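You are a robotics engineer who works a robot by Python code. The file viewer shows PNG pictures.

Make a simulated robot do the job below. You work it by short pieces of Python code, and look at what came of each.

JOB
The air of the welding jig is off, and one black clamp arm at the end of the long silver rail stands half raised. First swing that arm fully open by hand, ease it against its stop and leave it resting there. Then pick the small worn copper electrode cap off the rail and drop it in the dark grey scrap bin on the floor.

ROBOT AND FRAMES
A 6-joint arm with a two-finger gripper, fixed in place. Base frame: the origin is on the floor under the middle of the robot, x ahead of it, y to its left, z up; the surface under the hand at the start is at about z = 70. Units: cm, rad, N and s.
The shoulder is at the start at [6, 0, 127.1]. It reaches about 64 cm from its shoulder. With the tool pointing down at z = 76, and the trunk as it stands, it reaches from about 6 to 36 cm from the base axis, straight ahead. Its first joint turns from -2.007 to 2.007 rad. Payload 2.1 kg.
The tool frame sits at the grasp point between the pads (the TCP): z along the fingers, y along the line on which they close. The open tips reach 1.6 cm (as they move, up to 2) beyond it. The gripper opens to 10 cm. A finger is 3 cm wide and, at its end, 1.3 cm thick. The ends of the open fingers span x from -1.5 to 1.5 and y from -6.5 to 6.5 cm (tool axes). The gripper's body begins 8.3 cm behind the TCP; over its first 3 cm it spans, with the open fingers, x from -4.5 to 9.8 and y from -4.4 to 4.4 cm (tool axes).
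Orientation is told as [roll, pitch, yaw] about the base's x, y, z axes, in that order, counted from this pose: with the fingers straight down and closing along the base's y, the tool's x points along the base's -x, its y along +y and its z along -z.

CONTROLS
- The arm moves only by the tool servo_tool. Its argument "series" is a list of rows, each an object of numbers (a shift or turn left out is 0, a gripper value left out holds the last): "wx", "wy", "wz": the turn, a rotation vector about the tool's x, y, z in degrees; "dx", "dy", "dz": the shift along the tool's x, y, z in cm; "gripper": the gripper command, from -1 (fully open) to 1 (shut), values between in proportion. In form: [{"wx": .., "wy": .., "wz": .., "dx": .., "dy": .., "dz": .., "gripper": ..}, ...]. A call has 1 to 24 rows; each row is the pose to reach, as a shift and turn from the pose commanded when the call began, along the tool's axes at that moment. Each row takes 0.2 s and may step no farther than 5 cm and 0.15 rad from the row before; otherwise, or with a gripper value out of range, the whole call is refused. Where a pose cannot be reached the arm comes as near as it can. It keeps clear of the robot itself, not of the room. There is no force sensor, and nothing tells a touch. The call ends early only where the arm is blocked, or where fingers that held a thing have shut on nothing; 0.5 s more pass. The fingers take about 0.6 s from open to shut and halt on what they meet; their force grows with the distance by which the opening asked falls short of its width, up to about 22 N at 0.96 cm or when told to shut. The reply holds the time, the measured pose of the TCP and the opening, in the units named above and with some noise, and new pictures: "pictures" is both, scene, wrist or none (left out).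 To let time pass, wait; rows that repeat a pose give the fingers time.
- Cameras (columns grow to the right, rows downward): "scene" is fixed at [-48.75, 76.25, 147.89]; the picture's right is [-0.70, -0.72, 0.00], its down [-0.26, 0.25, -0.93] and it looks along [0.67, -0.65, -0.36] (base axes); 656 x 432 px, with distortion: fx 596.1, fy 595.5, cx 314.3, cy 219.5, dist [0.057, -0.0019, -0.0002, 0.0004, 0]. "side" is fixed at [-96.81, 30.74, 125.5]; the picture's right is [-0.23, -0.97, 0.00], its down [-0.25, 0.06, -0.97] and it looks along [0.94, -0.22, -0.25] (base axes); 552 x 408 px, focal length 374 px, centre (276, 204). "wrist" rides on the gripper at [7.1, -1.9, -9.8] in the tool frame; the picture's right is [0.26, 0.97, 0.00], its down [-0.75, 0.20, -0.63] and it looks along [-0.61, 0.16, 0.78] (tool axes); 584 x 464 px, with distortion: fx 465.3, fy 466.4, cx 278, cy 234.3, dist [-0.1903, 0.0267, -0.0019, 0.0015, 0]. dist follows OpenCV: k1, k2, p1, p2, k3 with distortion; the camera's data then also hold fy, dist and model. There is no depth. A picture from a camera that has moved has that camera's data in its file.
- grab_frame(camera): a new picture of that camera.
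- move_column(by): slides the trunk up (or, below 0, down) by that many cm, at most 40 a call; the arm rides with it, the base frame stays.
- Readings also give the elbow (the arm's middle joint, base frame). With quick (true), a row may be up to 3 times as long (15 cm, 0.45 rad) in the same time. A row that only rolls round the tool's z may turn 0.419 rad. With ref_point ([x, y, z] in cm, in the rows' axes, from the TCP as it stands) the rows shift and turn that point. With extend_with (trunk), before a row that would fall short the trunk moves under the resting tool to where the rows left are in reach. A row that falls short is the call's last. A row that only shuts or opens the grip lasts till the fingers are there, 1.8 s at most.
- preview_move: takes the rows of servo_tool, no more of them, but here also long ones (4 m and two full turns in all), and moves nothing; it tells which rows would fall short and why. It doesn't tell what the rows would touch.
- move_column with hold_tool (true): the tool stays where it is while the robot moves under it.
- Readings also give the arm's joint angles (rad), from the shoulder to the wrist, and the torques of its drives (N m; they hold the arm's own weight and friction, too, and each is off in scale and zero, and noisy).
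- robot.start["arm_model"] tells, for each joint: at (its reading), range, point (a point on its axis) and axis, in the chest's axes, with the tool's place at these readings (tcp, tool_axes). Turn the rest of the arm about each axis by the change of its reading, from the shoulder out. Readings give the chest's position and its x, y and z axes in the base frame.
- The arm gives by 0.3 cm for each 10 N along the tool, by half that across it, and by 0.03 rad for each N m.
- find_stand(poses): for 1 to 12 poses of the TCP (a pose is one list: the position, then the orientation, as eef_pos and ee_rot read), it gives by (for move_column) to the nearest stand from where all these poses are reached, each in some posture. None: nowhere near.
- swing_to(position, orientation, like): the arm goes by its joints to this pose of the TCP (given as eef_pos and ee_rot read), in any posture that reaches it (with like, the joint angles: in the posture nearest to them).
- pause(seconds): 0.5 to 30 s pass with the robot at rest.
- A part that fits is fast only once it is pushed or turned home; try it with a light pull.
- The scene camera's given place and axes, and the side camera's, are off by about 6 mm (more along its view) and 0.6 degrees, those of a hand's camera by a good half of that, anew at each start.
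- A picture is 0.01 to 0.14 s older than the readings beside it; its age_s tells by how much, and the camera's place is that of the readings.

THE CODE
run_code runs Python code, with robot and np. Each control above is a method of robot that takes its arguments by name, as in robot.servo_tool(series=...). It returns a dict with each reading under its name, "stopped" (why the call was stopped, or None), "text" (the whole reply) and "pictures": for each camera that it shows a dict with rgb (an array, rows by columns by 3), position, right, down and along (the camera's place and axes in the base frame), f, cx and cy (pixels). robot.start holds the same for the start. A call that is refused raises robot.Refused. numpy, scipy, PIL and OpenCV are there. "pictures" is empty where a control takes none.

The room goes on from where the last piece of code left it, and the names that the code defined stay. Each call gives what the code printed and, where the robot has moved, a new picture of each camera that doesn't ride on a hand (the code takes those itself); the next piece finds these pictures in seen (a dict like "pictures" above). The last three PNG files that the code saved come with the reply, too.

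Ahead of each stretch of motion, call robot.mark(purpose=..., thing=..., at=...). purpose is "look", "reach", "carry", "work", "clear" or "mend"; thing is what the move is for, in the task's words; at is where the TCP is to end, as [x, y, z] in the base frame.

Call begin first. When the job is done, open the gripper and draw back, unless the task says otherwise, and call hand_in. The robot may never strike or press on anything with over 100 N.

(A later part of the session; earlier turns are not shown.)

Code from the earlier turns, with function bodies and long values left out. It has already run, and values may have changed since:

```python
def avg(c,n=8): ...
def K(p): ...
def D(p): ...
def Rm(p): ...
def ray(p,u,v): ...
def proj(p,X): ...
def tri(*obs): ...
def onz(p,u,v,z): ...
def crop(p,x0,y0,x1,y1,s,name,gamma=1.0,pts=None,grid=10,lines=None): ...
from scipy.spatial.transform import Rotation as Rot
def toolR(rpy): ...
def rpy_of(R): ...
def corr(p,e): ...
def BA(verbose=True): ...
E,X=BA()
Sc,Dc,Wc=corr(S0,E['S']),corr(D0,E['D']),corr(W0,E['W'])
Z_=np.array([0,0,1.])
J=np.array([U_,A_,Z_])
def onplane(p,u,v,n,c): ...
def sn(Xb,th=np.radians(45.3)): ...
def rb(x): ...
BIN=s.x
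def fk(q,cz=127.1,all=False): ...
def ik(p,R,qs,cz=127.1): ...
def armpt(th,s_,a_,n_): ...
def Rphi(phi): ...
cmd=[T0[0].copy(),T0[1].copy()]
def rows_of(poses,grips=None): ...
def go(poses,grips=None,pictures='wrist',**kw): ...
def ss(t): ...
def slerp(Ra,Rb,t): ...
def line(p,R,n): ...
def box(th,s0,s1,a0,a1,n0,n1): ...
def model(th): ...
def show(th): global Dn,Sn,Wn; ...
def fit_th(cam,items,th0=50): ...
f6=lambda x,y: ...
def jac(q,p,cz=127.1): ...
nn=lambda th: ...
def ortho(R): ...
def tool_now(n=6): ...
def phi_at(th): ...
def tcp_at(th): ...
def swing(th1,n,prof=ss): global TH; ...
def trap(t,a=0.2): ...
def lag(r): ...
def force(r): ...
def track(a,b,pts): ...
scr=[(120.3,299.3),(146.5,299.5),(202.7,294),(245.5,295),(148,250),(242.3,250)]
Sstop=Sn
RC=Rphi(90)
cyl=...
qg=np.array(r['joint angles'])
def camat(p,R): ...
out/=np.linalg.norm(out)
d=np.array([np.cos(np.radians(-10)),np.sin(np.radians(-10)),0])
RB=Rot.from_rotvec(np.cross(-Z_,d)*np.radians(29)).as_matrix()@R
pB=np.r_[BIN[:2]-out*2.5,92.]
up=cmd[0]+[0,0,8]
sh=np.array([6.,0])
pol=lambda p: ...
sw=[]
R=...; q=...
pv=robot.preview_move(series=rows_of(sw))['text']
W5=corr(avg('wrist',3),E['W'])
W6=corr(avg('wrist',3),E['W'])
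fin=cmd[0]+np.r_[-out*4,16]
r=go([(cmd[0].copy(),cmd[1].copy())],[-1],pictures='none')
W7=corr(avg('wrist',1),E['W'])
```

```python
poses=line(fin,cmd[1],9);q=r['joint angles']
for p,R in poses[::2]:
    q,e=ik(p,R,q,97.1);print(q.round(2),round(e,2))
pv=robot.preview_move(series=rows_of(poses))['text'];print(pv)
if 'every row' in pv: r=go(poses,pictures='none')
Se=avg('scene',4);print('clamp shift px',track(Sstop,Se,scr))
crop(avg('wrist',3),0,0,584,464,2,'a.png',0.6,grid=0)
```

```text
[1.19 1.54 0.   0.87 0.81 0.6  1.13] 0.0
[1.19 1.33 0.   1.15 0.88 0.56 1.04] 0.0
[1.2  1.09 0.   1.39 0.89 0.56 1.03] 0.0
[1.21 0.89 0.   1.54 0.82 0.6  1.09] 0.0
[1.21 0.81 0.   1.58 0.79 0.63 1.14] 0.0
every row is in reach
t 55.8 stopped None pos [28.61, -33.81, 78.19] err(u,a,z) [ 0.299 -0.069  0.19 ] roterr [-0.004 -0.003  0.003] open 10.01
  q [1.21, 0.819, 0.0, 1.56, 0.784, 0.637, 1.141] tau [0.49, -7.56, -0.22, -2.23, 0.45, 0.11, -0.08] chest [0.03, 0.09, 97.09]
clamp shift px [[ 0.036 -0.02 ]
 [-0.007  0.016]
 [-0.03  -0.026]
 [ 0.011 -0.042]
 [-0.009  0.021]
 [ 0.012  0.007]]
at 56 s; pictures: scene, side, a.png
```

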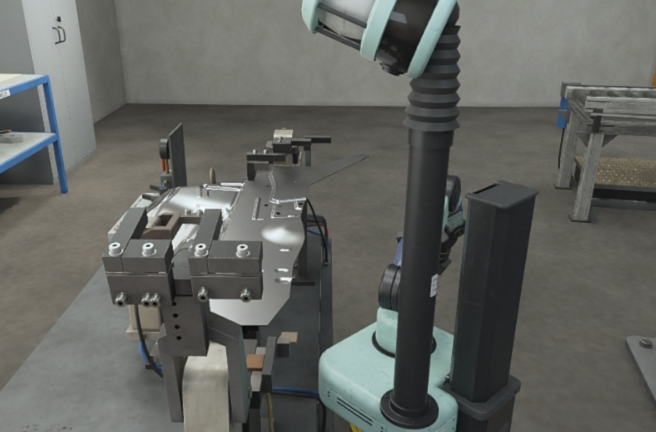

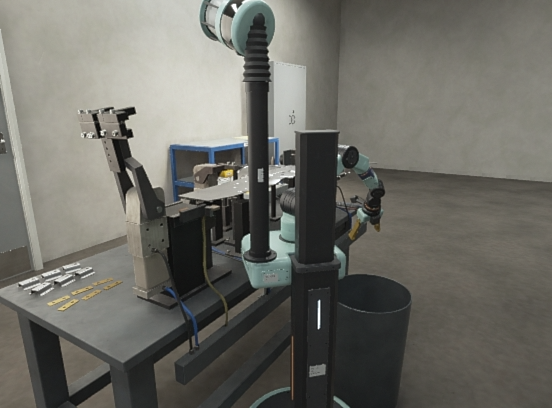

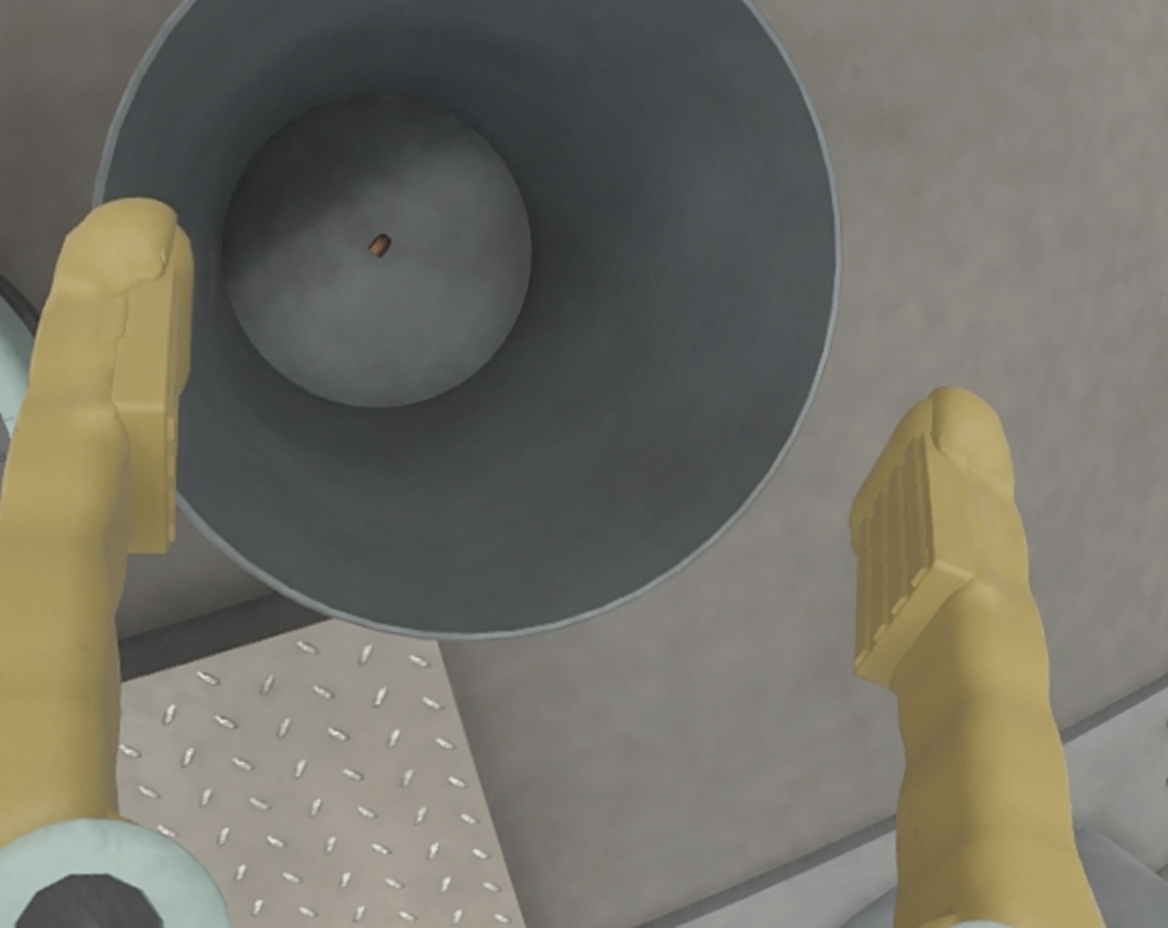

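Request:
hand_in()

```text
Handed in.
```

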